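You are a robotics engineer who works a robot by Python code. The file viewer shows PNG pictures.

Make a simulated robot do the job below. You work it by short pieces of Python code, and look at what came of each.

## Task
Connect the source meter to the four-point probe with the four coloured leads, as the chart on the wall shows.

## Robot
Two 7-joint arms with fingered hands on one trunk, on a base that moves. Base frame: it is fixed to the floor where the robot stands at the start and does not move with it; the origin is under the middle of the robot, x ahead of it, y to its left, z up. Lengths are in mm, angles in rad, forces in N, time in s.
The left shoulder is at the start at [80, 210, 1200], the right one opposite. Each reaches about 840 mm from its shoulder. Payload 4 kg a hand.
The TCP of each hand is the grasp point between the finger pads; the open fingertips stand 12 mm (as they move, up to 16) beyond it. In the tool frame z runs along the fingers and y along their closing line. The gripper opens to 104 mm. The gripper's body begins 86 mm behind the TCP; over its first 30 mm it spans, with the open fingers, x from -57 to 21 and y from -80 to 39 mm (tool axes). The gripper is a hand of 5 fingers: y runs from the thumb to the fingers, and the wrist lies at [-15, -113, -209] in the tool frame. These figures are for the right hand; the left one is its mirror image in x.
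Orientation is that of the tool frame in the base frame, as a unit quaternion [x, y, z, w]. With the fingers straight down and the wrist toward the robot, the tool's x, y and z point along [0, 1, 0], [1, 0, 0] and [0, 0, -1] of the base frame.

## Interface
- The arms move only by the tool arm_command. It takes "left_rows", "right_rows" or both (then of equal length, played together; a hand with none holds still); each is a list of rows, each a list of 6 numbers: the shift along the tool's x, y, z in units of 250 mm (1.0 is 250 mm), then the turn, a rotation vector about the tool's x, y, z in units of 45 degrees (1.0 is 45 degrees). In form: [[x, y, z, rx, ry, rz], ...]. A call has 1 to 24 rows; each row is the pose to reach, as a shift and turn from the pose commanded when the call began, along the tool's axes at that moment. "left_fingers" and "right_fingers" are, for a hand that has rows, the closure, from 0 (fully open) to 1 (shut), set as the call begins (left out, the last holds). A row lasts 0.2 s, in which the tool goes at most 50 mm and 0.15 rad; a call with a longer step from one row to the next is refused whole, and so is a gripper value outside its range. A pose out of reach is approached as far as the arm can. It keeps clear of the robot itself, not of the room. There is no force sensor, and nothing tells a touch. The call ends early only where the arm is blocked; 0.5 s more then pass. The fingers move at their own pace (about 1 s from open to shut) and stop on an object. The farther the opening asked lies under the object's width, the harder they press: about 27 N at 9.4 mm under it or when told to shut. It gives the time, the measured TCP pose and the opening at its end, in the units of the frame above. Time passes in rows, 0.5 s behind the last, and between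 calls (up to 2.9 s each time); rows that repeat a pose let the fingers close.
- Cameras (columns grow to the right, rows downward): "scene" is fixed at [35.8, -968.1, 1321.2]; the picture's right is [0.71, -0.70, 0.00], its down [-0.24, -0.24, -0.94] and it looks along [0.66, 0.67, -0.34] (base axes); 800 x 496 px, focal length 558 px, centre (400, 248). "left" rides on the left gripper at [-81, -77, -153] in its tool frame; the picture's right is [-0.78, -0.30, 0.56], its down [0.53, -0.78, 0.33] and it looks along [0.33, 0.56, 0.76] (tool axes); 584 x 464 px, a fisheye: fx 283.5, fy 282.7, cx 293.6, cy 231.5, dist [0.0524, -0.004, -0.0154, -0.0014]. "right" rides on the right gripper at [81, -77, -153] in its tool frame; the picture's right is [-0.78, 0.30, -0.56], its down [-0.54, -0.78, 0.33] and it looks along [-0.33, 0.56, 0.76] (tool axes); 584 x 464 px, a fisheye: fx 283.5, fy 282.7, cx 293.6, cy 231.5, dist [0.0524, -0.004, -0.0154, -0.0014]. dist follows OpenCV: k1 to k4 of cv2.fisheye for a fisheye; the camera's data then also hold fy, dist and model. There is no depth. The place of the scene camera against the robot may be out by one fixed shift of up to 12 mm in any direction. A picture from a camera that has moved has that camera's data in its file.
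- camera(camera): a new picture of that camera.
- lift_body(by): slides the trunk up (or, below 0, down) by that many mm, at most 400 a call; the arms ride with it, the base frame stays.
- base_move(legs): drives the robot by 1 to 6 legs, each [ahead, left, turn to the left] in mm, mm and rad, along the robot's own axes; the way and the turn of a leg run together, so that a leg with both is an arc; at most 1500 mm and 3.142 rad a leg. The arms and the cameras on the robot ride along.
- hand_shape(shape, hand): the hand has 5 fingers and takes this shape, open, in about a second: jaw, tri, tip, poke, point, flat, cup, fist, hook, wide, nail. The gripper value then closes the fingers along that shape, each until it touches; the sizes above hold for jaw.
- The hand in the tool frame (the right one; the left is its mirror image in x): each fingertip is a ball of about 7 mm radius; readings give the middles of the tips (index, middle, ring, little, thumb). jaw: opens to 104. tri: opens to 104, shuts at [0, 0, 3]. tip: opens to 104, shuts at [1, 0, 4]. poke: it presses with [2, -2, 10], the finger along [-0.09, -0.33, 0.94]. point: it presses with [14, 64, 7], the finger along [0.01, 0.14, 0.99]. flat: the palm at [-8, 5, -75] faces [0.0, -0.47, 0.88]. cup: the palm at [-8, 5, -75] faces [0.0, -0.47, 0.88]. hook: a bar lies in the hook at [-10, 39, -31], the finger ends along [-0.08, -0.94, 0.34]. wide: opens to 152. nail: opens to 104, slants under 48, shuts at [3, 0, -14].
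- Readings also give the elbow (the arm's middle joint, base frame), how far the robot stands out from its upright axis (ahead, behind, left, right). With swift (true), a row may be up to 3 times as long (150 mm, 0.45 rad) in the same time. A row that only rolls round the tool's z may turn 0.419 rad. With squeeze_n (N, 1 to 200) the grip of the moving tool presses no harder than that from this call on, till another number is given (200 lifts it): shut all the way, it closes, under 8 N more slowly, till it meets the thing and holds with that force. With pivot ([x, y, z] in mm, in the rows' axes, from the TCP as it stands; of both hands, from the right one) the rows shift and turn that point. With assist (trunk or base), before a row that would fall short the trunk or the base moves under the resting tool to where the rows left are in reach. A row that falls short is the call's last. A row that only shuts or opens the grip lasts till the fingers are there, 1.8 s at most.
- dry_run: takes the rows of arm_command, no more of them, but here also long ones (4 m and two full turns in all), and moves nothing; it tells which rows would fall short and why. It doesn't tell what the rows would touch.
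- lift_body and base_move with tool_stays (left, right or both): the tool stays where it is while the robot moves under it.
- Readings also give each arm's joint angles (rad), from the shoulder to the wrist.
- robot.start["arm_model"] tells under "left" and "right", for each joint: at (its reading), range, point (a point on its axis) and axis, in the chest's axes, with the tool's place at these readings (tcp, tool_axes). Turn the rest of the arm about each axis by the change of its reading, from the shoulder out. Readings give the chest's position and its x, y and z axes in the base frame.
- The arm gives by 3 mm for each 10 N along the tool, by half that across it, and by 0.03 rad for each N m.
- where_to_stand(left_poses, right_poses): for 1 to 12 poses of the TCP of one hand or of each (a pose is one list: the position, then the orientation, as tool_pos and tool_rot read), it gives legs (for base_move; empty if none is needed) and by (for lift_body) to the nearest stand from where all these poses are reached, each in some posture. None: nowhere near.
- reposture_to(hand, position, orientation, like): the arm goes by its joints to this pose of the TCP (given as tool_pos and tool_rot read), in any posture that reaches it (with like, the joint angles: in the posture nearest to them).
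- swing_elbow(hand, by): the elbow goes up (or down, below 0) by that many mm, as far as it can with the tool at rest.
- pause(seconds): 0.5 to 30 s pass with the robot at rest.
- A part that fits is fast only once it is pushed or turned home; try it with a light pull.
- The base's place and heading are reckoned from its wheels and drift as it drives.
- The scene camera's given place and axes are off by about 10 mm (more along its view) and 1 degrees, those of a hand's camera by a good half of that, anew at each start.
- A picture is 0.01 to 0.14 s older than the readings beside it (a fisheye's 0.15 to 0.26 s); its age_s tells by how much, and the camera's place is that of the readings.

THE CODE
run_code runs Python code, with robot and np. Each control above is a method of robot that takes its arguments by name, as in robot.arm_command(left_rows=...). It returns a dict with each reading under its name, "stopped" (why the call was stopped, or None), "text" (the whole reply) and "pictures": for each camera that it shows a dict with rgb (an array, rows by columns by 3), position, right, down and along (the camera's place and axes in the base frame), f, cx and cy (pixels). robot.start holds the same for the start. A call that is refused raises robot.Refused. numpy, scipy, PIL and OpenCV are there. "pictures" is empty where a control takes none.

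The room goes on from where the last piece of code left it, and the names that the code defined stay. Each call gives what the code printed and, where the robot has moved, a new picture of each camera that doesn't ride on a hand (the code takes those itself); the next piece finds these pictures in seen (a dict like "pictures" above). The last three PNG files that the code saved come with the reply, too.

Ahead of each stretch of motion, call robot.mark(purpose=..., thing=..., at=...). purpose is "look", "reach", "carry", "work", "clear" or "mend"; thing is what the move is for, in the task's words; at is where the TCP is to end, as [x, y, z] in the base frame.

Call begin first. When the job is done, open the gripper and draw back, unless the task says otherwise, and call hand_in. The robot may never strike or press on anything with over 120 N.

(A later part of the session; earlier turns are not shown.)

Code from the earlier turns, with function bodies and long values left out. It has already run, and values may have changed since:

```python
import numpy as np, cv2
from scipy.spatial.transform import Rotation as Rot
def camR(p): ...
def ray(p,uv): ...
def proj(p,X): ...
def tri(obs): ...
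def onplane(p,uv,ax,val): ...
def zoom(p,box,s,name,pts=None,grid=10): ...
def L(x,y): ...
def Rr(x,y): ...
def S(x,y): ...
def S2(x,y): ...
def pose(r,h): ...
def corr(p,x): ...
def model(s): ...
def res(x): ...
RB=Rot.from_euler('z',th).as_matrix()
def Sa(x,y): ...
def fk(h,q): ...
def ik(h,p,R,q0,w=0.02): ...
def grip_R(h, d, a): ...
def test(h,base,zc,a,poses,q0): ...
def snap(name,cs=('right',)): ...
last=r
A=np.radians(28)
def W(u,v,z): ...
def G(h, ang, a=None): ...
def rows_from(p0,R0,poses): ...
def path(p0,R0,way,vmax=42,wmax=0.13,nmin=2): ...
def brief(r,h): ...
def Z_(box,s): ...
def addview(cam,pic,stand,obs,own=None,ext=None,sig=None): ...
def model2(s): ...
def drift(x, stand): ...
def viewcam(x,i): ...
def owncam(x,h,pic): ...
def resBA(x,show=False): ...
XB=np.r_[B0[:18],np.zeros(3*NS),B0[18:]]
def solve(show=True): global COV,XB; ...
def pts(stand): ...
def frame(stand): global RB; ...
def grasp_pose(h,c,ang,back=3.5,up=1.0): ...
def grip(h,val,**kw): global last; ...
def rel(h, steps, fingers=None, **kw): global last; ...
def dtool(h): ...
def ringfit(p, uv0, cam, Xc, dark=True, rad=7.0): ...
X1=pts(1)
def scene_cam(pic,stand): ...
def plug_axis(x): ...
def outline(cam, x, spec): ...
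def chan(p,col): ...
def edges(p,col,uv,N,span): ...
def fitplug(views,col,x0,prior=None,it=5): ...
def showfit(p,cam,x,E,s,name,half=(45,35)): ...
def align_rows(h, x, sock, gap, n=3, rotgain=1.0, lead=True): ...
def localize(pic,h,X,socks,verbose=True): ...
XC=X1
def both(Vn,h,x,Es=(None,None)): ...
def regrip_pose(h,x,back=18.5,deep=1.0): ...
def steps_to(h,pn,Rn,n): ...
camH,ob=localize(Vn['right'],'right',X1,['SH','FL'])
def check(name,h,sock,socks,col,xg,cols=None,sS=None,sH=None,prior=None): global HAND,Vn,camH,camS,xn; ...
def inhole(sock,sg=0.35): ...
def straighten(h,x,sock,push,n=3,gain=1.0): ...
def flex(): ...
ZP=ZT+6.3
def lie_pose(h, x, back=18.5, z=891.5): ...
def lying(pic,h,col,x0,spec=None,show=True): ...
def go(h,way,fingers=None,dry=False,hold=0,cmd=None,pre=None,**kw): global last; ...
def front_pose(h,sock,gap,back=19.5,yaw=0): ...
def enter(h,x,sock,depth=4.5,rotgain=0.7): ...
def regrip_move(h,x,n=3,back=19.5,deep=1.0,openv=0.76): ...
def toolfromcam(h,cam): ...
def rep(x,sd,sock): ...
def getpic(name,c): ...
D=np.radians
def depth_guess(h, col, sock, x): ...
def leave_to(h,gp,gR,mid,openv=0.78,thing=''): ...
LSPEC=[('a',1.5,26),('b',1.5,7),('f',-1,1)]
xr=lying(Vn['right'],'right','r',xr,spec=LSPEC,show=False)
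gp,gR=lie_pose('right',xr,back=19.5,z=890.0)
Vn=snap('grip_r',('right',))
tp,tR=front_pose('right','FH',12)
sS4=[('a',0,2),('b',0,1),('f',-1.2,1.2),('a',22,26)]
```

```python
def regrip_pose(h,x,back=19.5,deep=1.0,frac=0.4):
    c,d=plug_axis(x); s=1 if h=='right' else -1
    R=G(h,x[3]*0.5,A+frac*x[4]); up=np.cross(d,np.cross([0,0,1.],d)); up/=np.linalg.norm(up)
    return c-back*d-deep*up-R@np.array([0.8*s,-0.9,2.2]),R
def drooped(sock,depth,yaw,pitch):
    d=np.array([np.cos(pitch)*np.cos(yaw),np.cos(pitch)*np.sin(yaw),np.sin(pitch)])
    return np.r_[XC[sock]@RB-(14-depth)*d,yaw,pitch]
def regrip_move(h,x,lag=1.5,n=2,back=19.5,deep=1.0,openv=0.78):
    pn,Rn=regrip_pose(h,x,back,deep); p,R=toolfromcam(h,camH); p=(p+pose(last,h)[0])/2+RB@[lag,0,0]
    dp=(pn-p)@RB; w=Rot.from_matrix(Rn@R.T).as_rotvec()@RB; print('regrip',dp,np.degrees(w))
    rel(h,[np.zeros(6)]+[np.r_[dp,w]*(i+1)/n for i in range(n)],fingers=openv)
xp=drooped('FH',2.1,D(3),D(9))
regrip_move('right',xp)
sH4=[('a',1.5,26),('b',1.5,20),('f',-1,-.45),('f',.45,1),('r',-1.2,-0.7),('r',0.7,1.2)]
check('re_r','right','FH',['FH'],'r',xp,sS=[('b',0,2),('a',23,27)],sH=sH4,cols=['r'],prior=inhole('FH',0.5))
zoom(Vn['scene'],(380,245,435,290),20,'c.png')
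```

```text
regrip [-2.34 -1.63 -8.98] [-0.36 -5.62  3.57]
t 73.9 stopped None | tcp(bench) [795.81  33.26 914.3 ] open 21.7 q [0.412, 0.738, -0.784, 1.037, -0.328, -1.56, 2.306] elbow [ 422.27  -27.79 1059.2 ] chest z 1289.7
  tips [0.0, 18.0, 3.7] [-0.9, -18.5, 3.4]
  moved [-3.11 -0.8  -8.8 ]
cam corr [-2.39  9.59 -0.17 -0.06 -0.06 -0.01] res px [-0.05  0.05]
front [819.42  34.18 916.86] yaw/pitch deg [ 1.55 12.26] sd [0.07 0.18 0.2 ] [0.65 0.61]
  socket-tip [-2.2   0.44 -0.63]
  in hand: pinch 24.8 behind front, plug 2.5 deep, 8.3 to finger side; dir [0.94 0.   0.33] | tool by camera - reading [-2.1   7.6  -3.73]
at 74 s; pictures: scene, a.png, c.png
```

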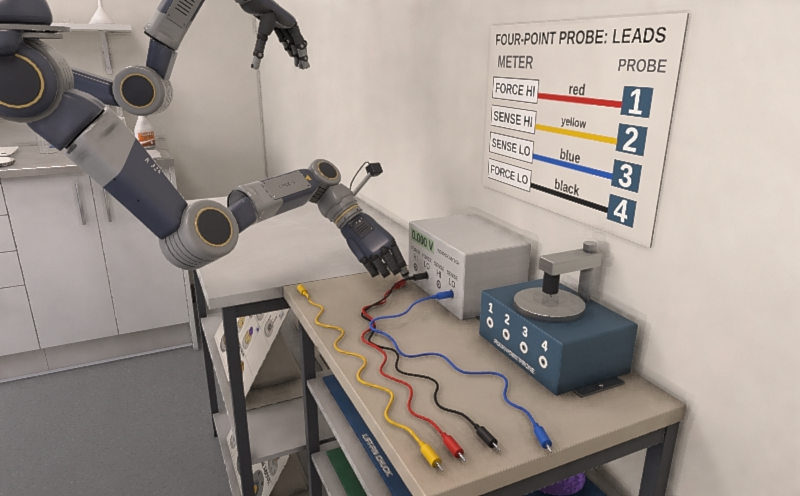

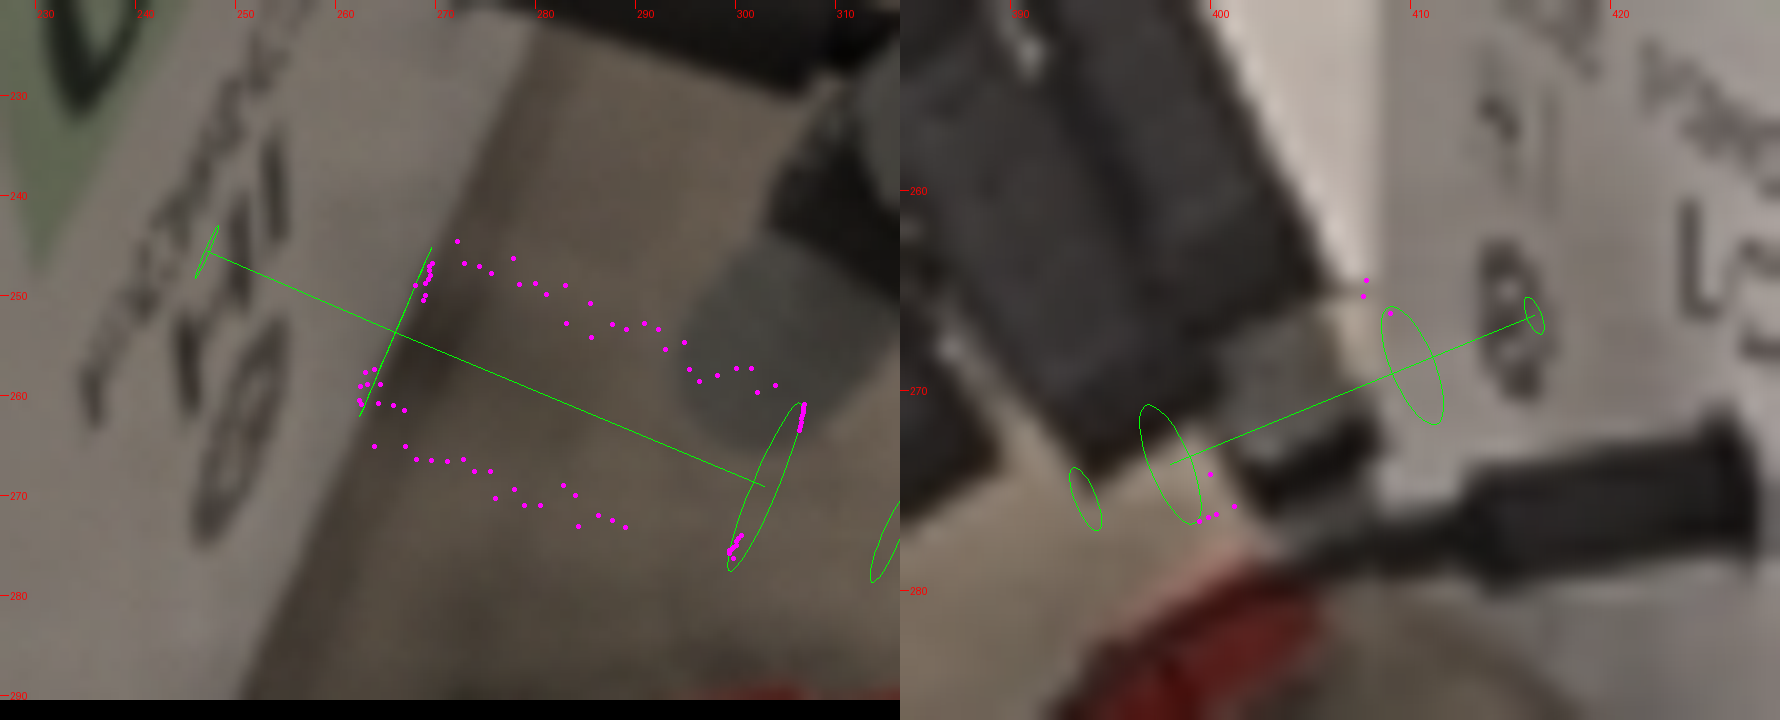

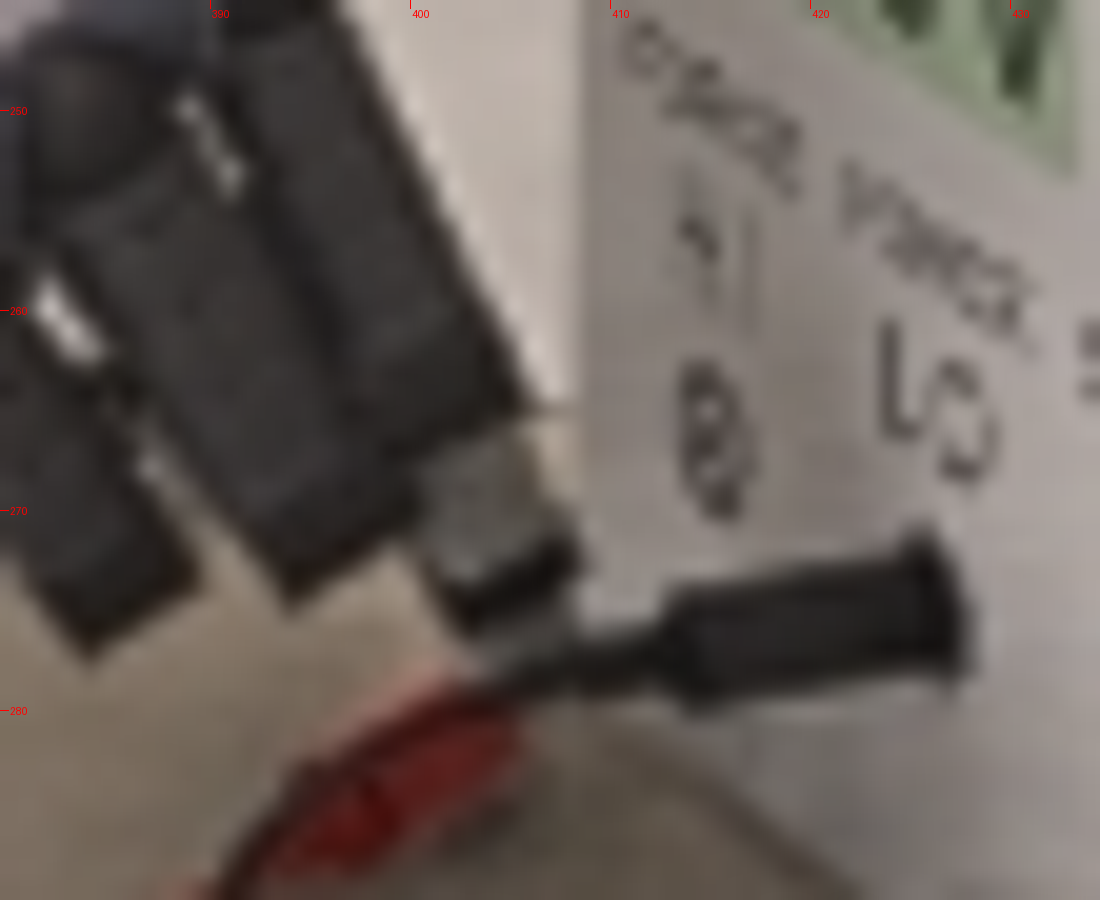

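```python
zoom(Vn['right'],(180,180,400,400),5,'a.png'); zoom(Vn['scene'],(340,240,470,350),9,'b.png')
Vl=snap('red_down',('left',)); zoom(Vl['left'],(470,140,584,320),7,'c.png')
```

```text
at 74 s; pictures: a.png, b.png, c.png
```

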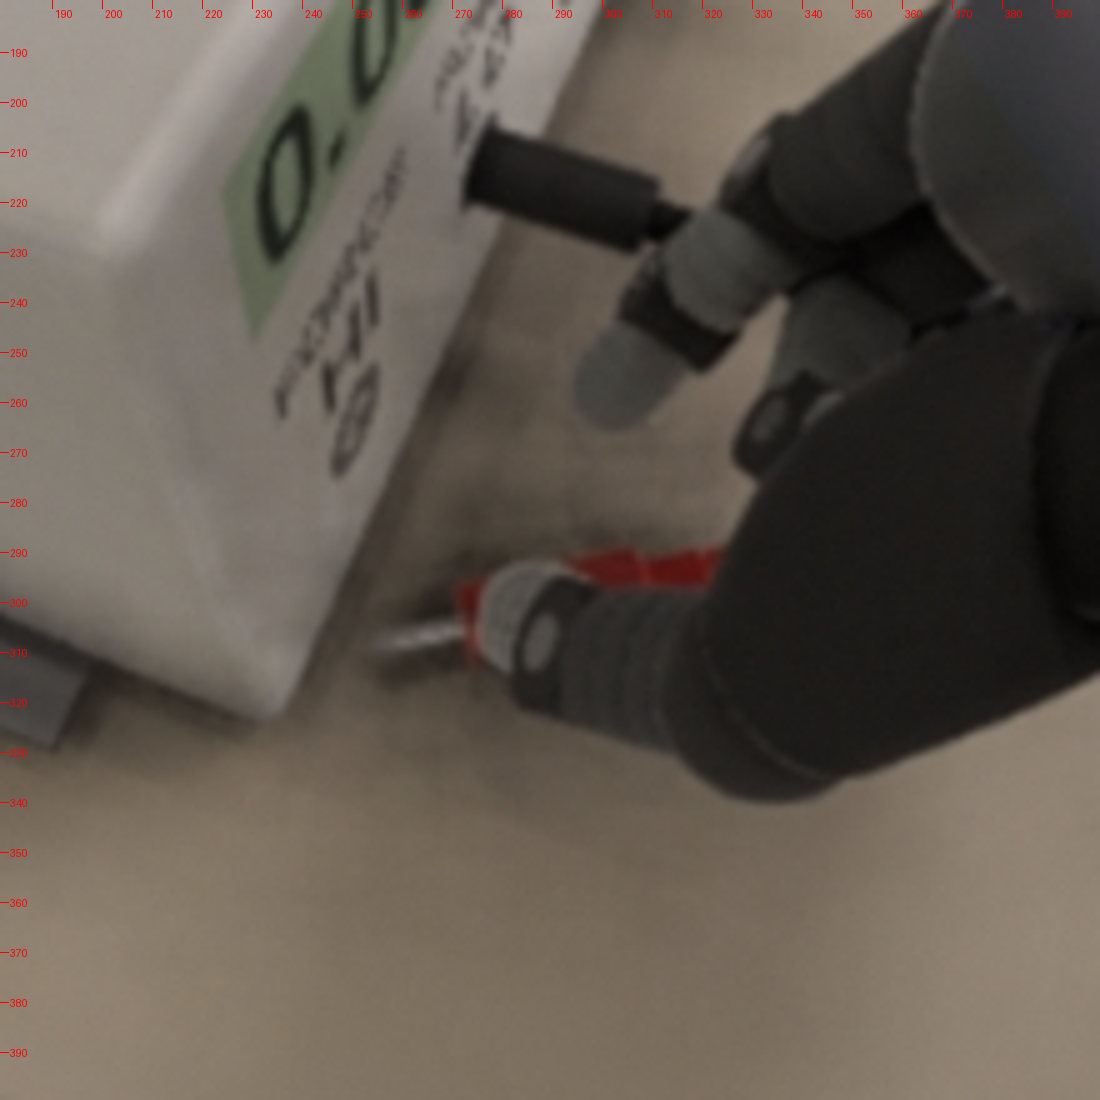

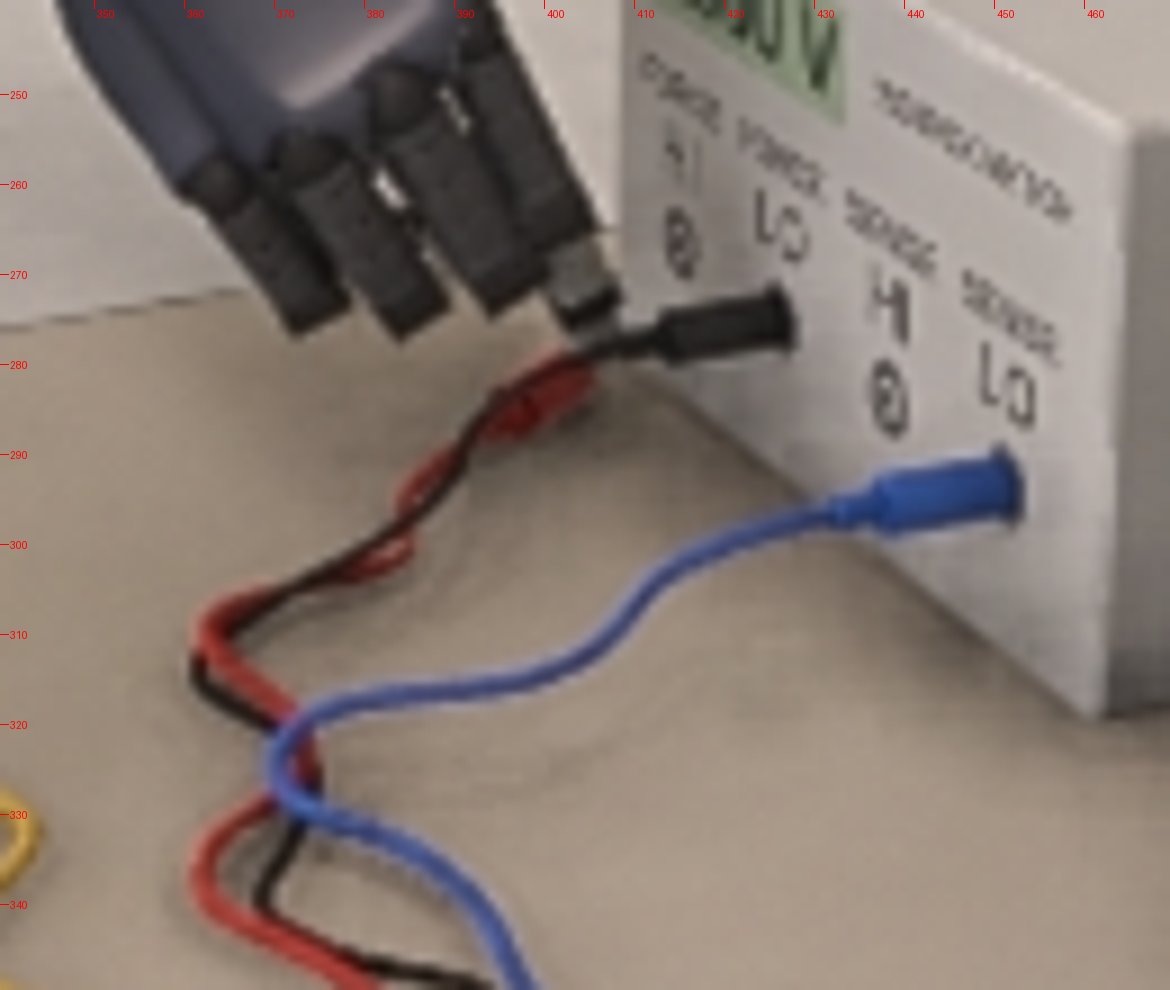

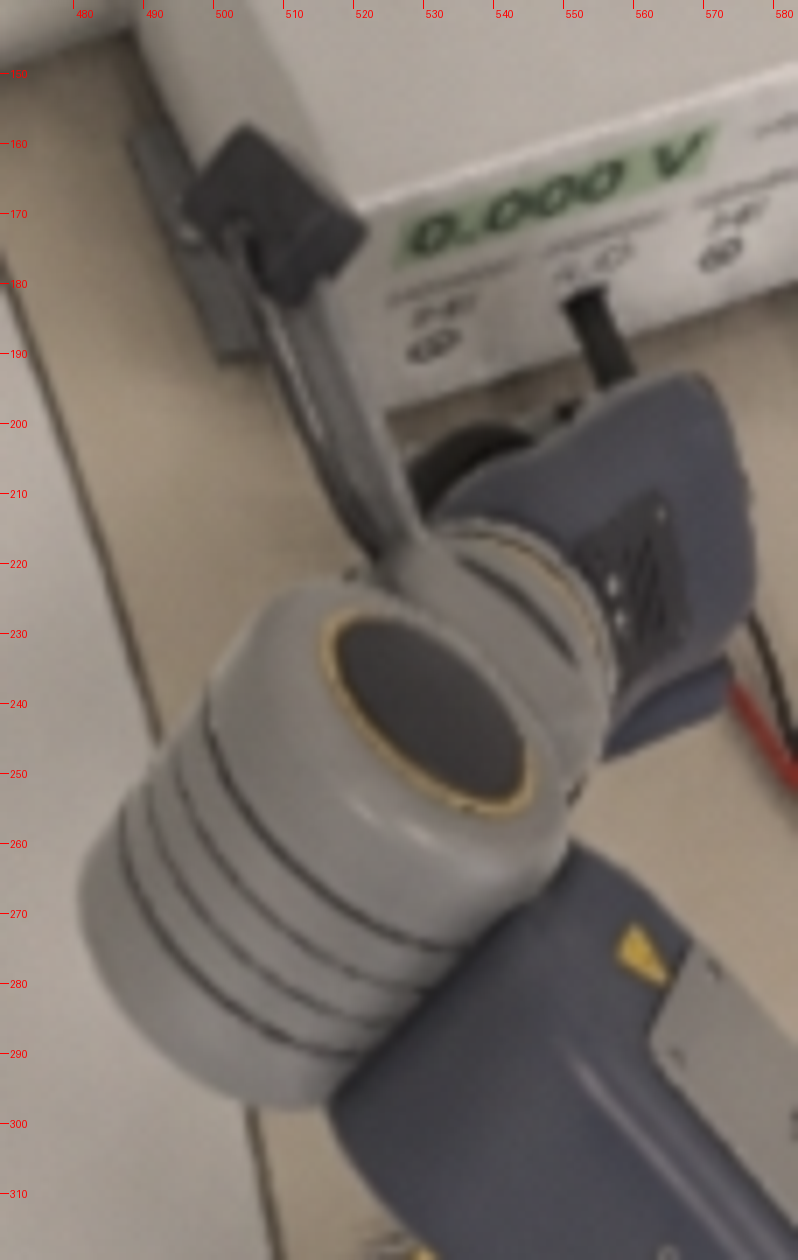

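```python
cam=corr(Vn['right'],XB[6:12]); z=Z_((180,180),5)
a_=onplane(cam,z(370,645),2,ZP)@RB; b_=onplane(cam,z(462,625),2,ZP)@RB; print(a_,b_,np.degrees(np.arctan2(*(a_-b_)[1::-1])))
x0=np.r_[b_[:2],ZP,D(28),0]
xr=lying(Vn['right'],'right','r',x0,spec=[('a',1,3.5),('a',21,26),('f',-1,0.8)])
camS=scene_cam(Vn['scene'],1); showfit(Vn['scene'],camS,xr,None,20,'b.png',(25,20))
print(proj(cam,X1['FH']),proj(cam,X1['FL']))
```

```text
[819.11  54.91 888.8 ] [807.54  47.05 888.8 ] 34.17601843026455
lying [807.22  46.94 888.8 ] 33.35516447339271 rms 0.2811280735396511
[246.26 261.94] [271.68 211.03]
at 74 s; pictures: a.png, b.png
```

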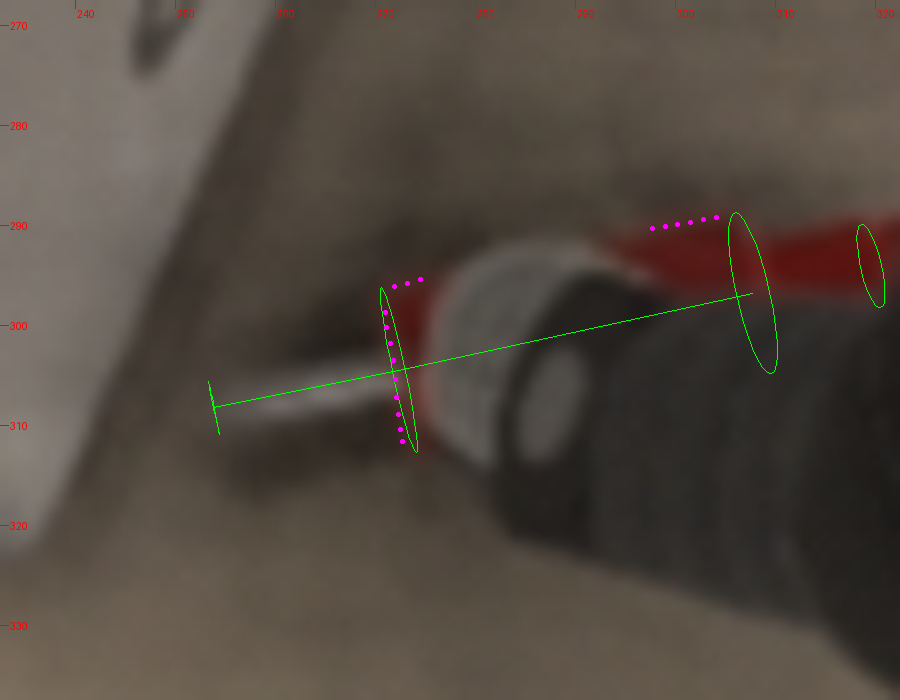

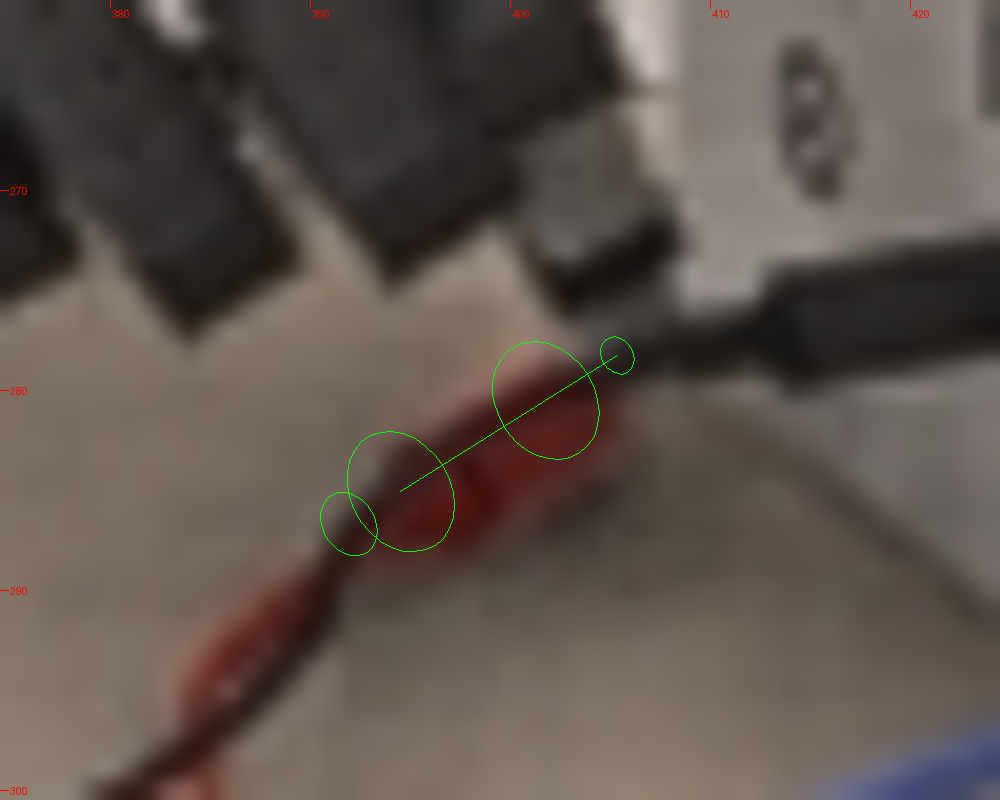

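```python
def sleeve_pose(h,x,back=33.7,z=890.0,dyaw=0):
    c,d=plug_axis(np.r_[x[:4],0]); R=G(h,x[3]+dyaw); s=1 if h=='right' else -1
    p=c-back*d-R@np.array([1.2*s,-0.3,2.6]); p[2]=z; return p,R
gp,gR=sleeve_pose('right',xr,dyaw=D(-8)); print(gp@RB)
robot.mark(purpose='mend',thing='red lead, meter end',at=list(gp))
p,R=pose(last,'right')
go('right',[(p+RB@[-10,0,0],Rot.from_rotvec(Rot.from_matrix(gR@R.T).as_rotvec()*.3).as_matrix()@R),(gp+[0,0,16],gR)],vmax=14,fingers=0.8)
Vn=snap('hov2_r',('right','scene'))
xr=lying(Vn['right'],'right','r',xr,spec=[('a',1.5,26),('b',1.5,14),('f',-1,1)]); zoom(Vn['right'],(180,160,400,380),5,'b.png'); zoom(Vn['scene'],(350,240,450,330),10,'c.png')
```

```text
[777.14  27.16 890.  ]
t 75.2 stopped None | tcp(bench) [777.9   27.22 905.1 ] open 20.2 q [0.7, 0.578, -0.901, 1.316, -0.26, -1.319, 1.861] elbow [ 374.29  -69.54 1030.2 ] chest z 1289.7
  tips [-0.1, 17.2, 4.2] [-0.9, -18.5, 3.4]
  rows 4 err [ 0.76  0.06 -0.9 ] [ 0.01 -0.16 -0.1 ]
lying [808.64  48.68 888.8 ] 34.093374991718115 rms 0.1610134412527958
at 75 s; pictures: scene, a.png, b.png, c.png
```

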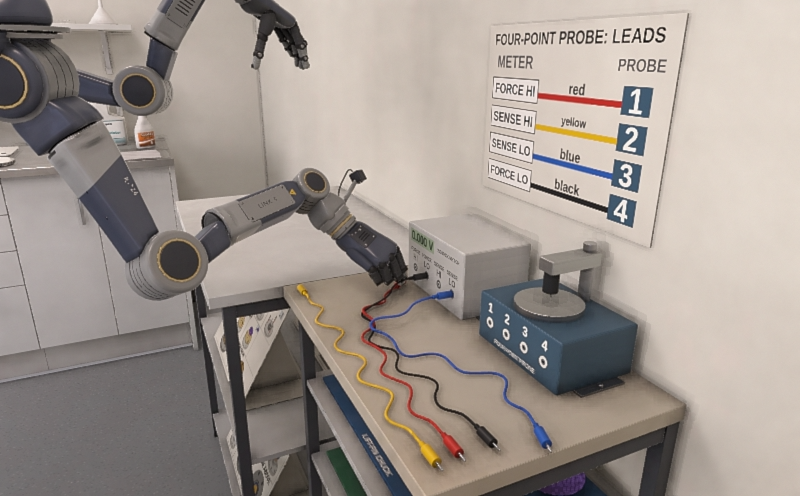

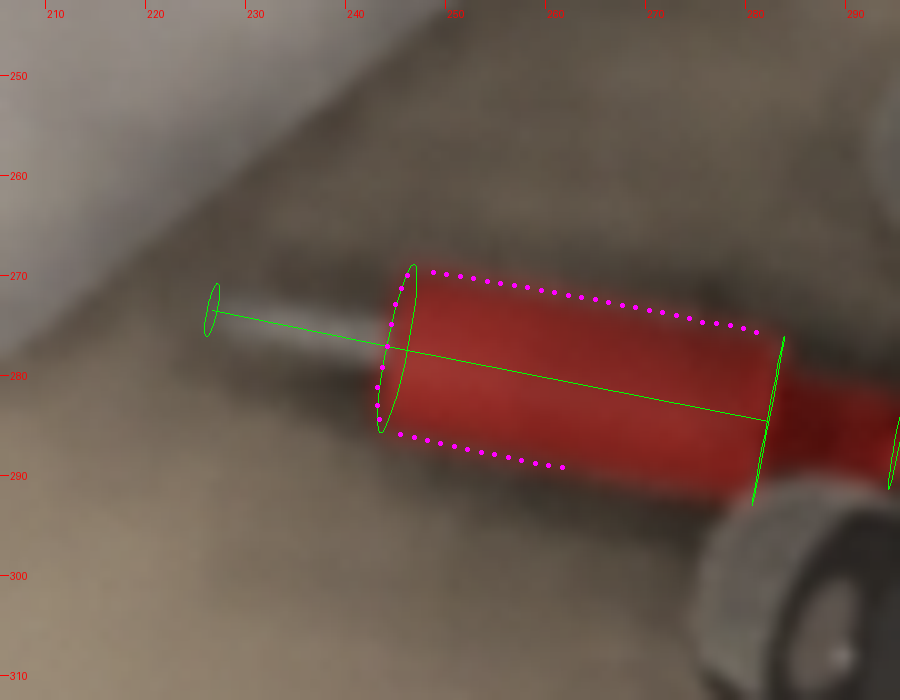

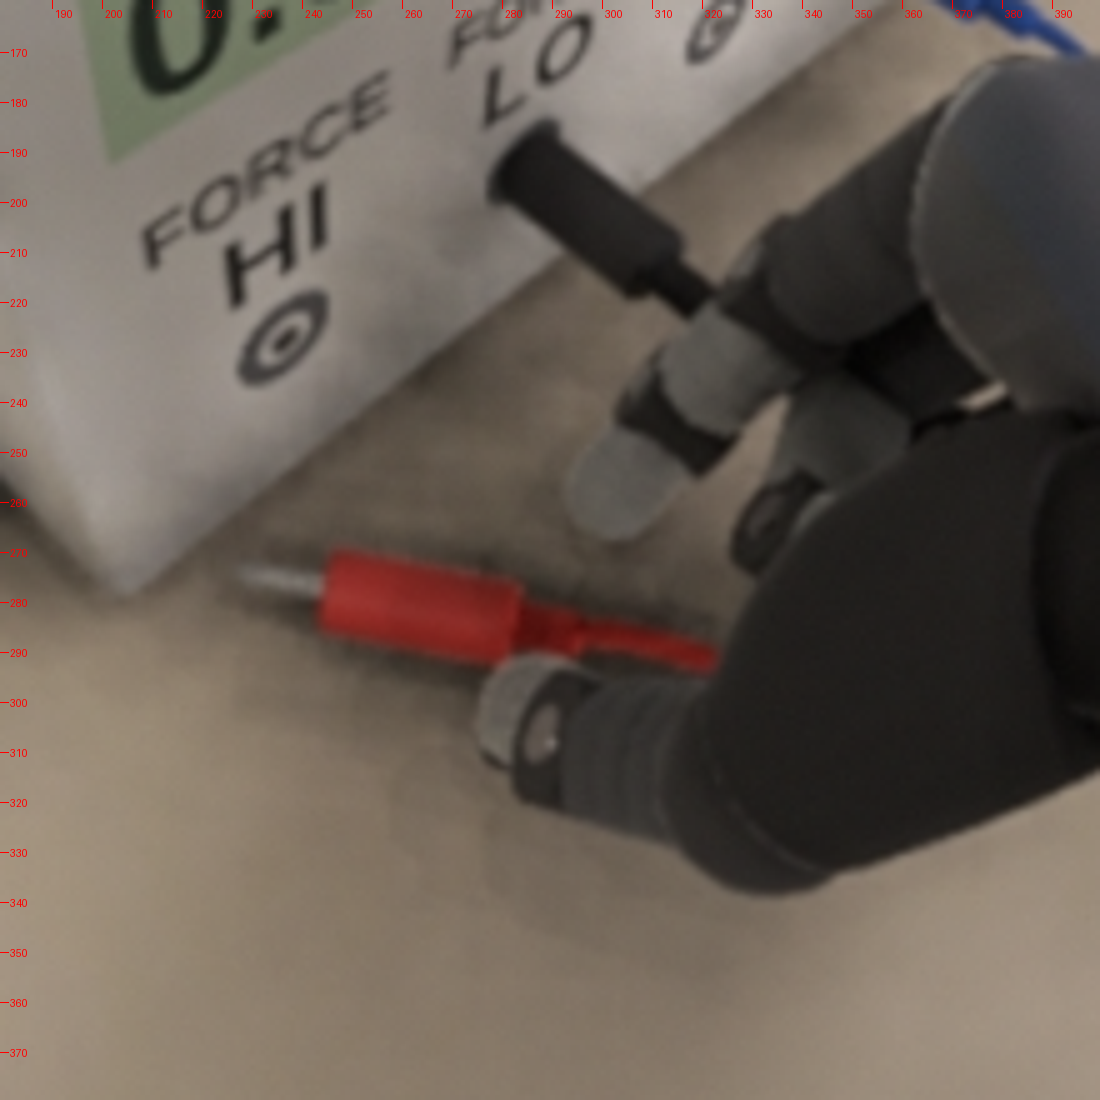

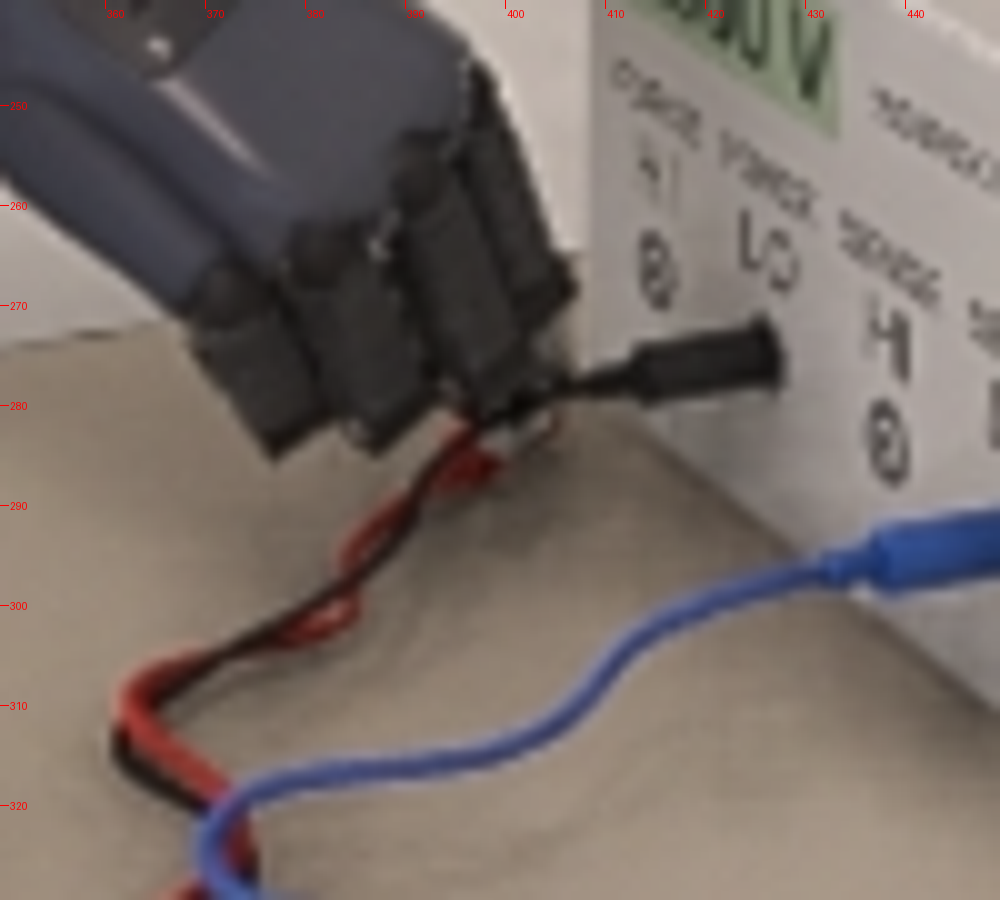

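```python
gp,gR=sleeve_pose('right',xr,back=33.3,dyaw=D(-7),z=890.0)
go('right',[(gp,gR)],vmax=10)
grip('right',1.0,squeeze_n=5)
Vn=snap('grip2_r',('right','scene'))
zoom(Vn['right'],(210,210,340,340),8,'a.png'); zoom(Vn['scene'],(350,240,450,330),10,'c.png')
```

```text
t 75.9 stopped None | tcp(bench) [778.56  27.46 892.4 ] open 19.8 q [0.71, 0.564, -0.906, 1.288, -0.262, -1.258, 1.841] elbow [ 365.16  -67.52 1030.3 ] chest z 1290.1
  tips [-0.1, 17.2, 4.2] [-0.9, -18.5, 3.4]
  rows 2 err [-0.62 -1.25  2.4 ] [-0.24  0.09  0.13]
t 77.4 stopped None | tcp(bench) [778.68  26.23 892.3 ] open 0.2 q [0.71, 0.564, -0.906, 1.288, -0.262, -1.258, 1.843] elbow [ 367.1   -70.54 1027.6 ] chest z 1290.0
  tips [1.6, 7.3, 5.3] [0.6, -7.6, 2.6]
at 77 s; pictures: scene, a.png, c.png
```

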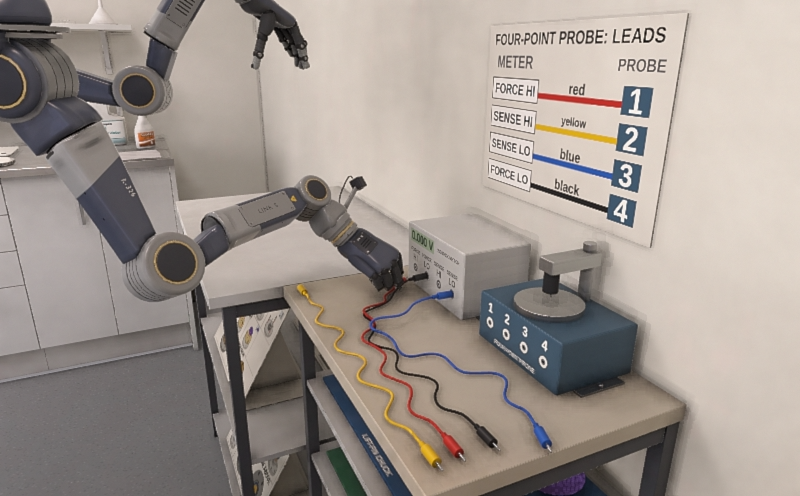

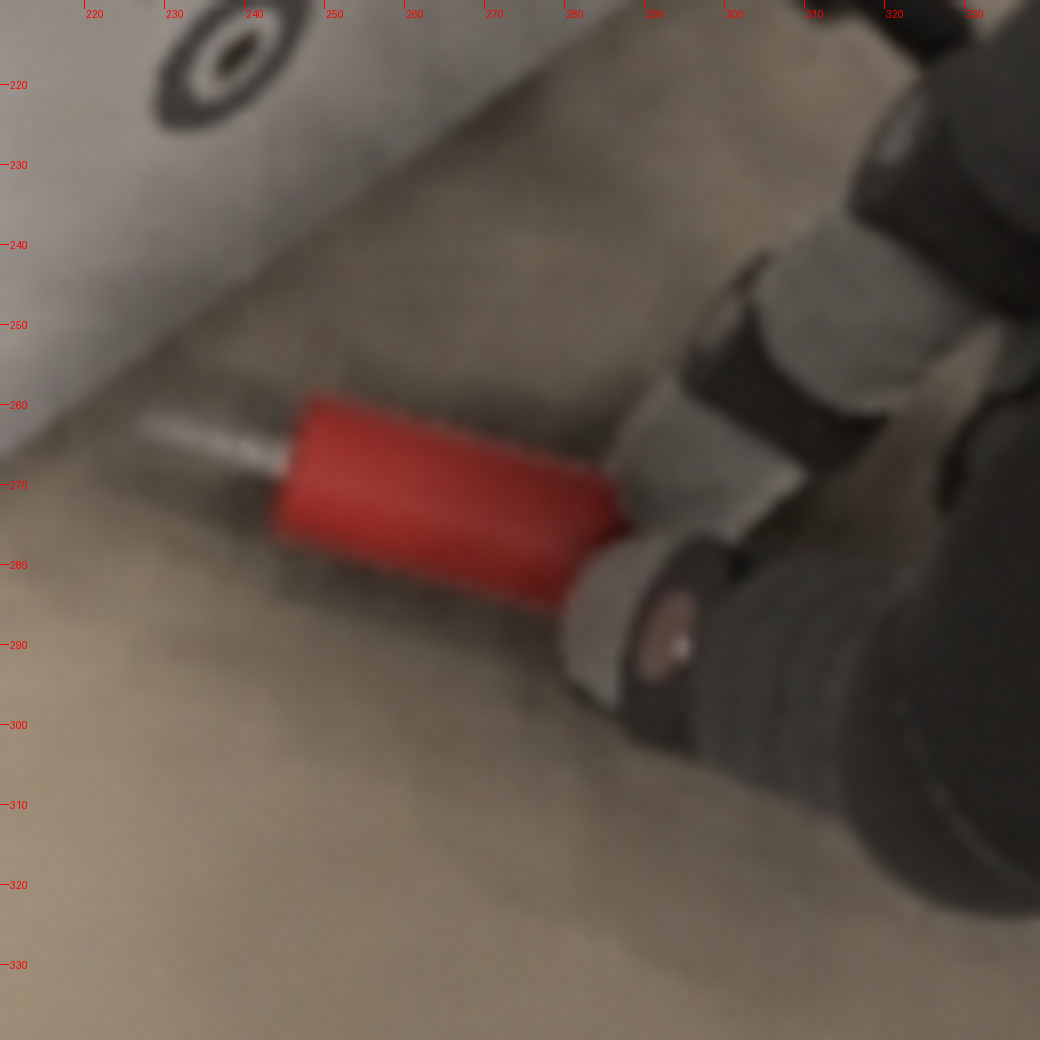

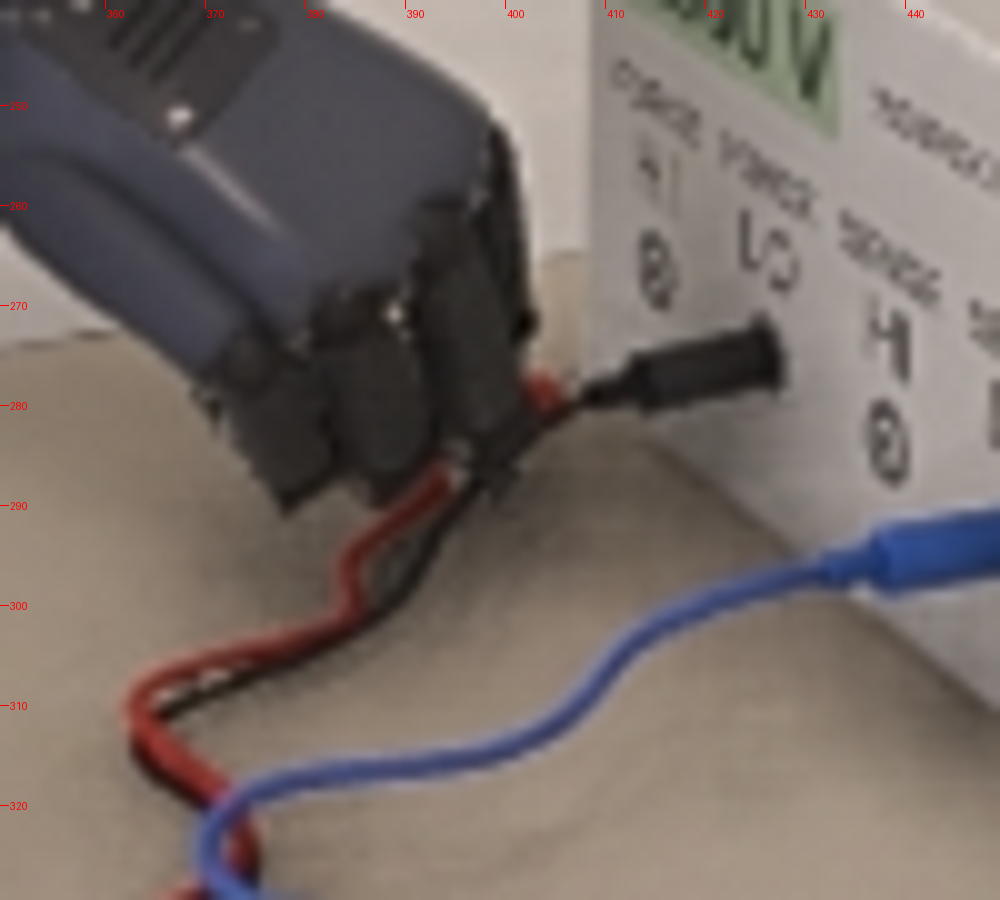

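```python
robot.mark(purpose='carry',thing='red lead, meter end',at=list(X1['FH']-RB@[60,0,-4]))
rel('right',[(0,0,7),(-1,0,14),(-2,0,20)])
Vn=snap('lift2_r',('right','scene'))
zoom(Vn['right'],(210,210,340,340),8,'a.png'); zoom(Vn['scene'],(350,240,450,330),10,'c.png')
```

```text
t 78.5 stopped None | tcp(bench) [777.48  28.98 910.1 ] open 0.2 q [0.724, 0.583, -0.92, 1.34, -0.234, -1.314, 1.827] elbow [ 371.55  -75.21 1032.  ] chest z 1290.5
  tips [2.6, 4.0, 3.9] [0.0, -5.9, 2.4]
  moved [-1.21  2.75 17.8 ]
at 79 s; pictures: scene, a.png, c.png
```

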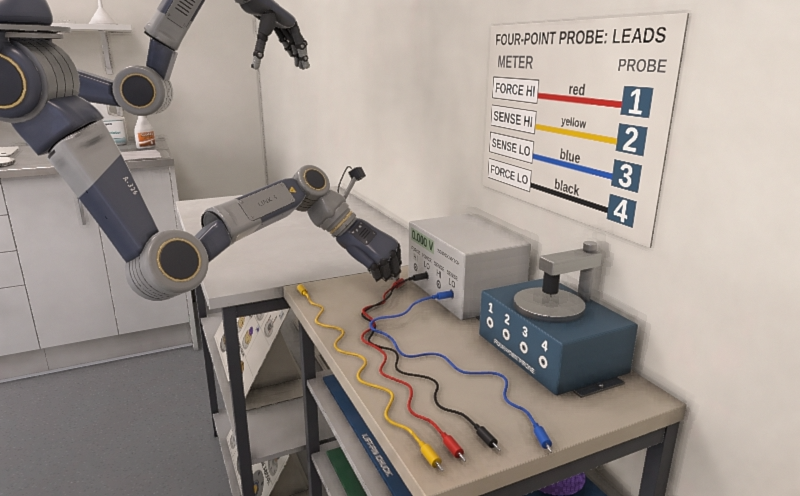

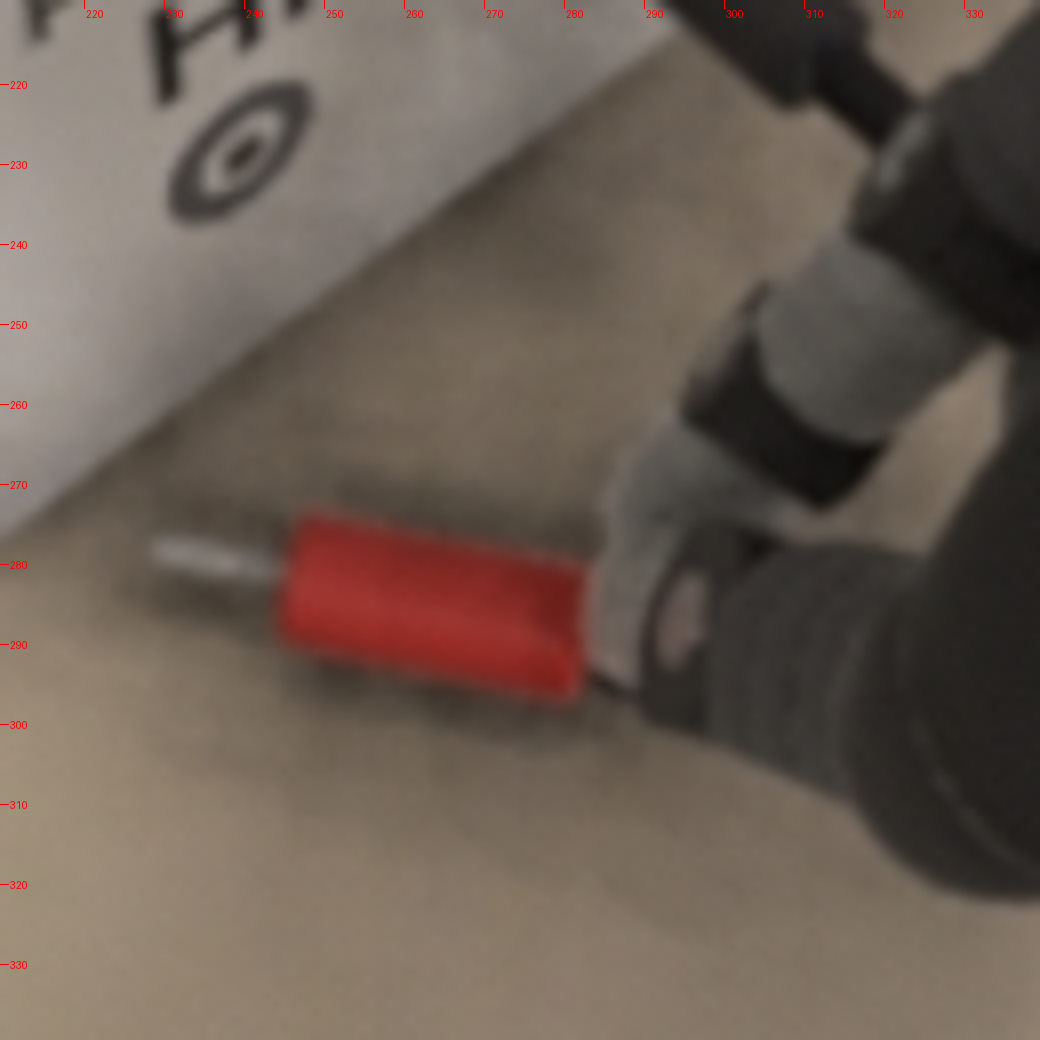

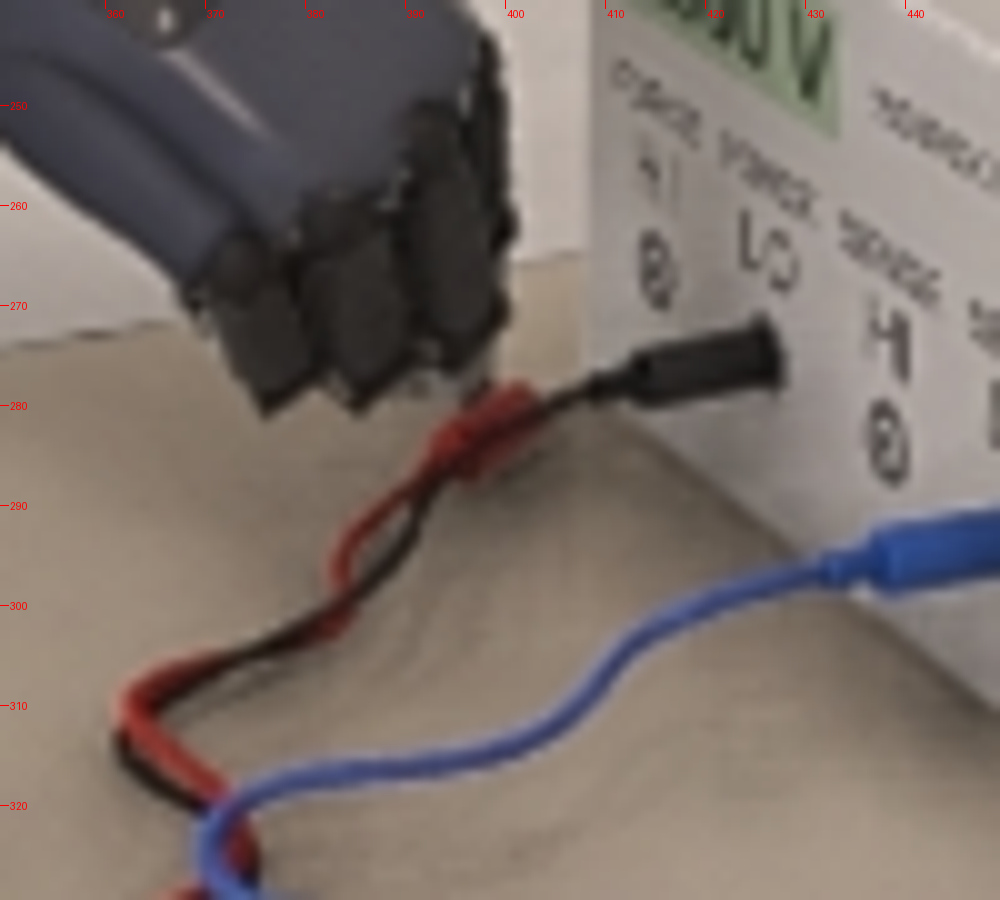

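```python
xr=lying(Vn['right'],'right','r',xr+[-2,1,0,D(2),0],spec=[('a',1.5,25),('b',1.5,25),('f',-1,1)],show=False)
def body_pose(h,x,back=19.0,z=890.3,dyaw=0):
    c,d=plug_axis(np.r_[x[:4],0]); R=G(h,x[3]+dyaw); s=1 if h=='right' else -1
    p=c-back*d-R@np.array([1.2*s,-0.3,2.6]); p[2]=z; return p,R
gp,gR=body_pose('right',xr,dyaw=D(-9)); print(gp@RB)
robot.mark(purpose='mend',thing='red lead, meter end',at=list(gp))
go('right',[(gp+[0,0,14],gR),(gp,gR)],vmax=10,fingers=0.79)
grip('right',1.0,squeeze_n=5)
Vn=snap('grip3_r',('right','scene'))
zoom(Vn['right'],(230,190,360,340),7,'a.png'); zoom(Vn['scene'],(350,240,450,330),10,'c.png')
xy=lying(getpic('grip_r','right'),'right','y',np.r_[(X1['yLf']@RB)[:2]+[-1.5,1],ZP,np.pi/2,0],spec=[('a',1.5,26),('b',1.5,26),('f',-1,1)],show=False)
xy2=lying(getpic('hov_r','right'),'right','y',xy,spec=[('a',1.5,26),('b',1.5,26),('f',-1,1)],show=False)
```

```text
lying [807.24  50.15 888.8 ] 35.88490295482353 rms 0.0901984118123461
[789.95  37.72 890.3 ]
t 79.8 stopped None | tcp(bench) [789.64  36.24 892.3 ] open 20.8 q [0.668, 0.607, -0.908, 1.232, -0.239, -1.257, 1.876] elbow [ 379.36  -67.08 1036.9 ] chest z 1290.5
  tips [0.5, 17.8, 3.9] [-0.3, -19.7, 2.7]
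  rows 4 err [-0.31 -1.48  2.  ] [0.17 0.11 0.21]
t 80.7 stopped None | tcp(bench) [790.01  35.2  893.1 ] open 3.8 q [0.67, 0.606, -0.908, 1.234, -0.239, -1.255, 1.874] elbow [ 380.87  -69.51 1034.  ] chest z 1290.5
  tips [1.7, 8.1, 5.0] [0.7, -15.2, 2.9]
lying [611.32 102.54 888.8 ] 90.92509326760937 rms 0.0912970379222677
lying [609.27 103.27 888.8 ] 91.13616200572893 rms 0.09927594496697785
at 81 s; pictures: scene, a.png, c.png
```

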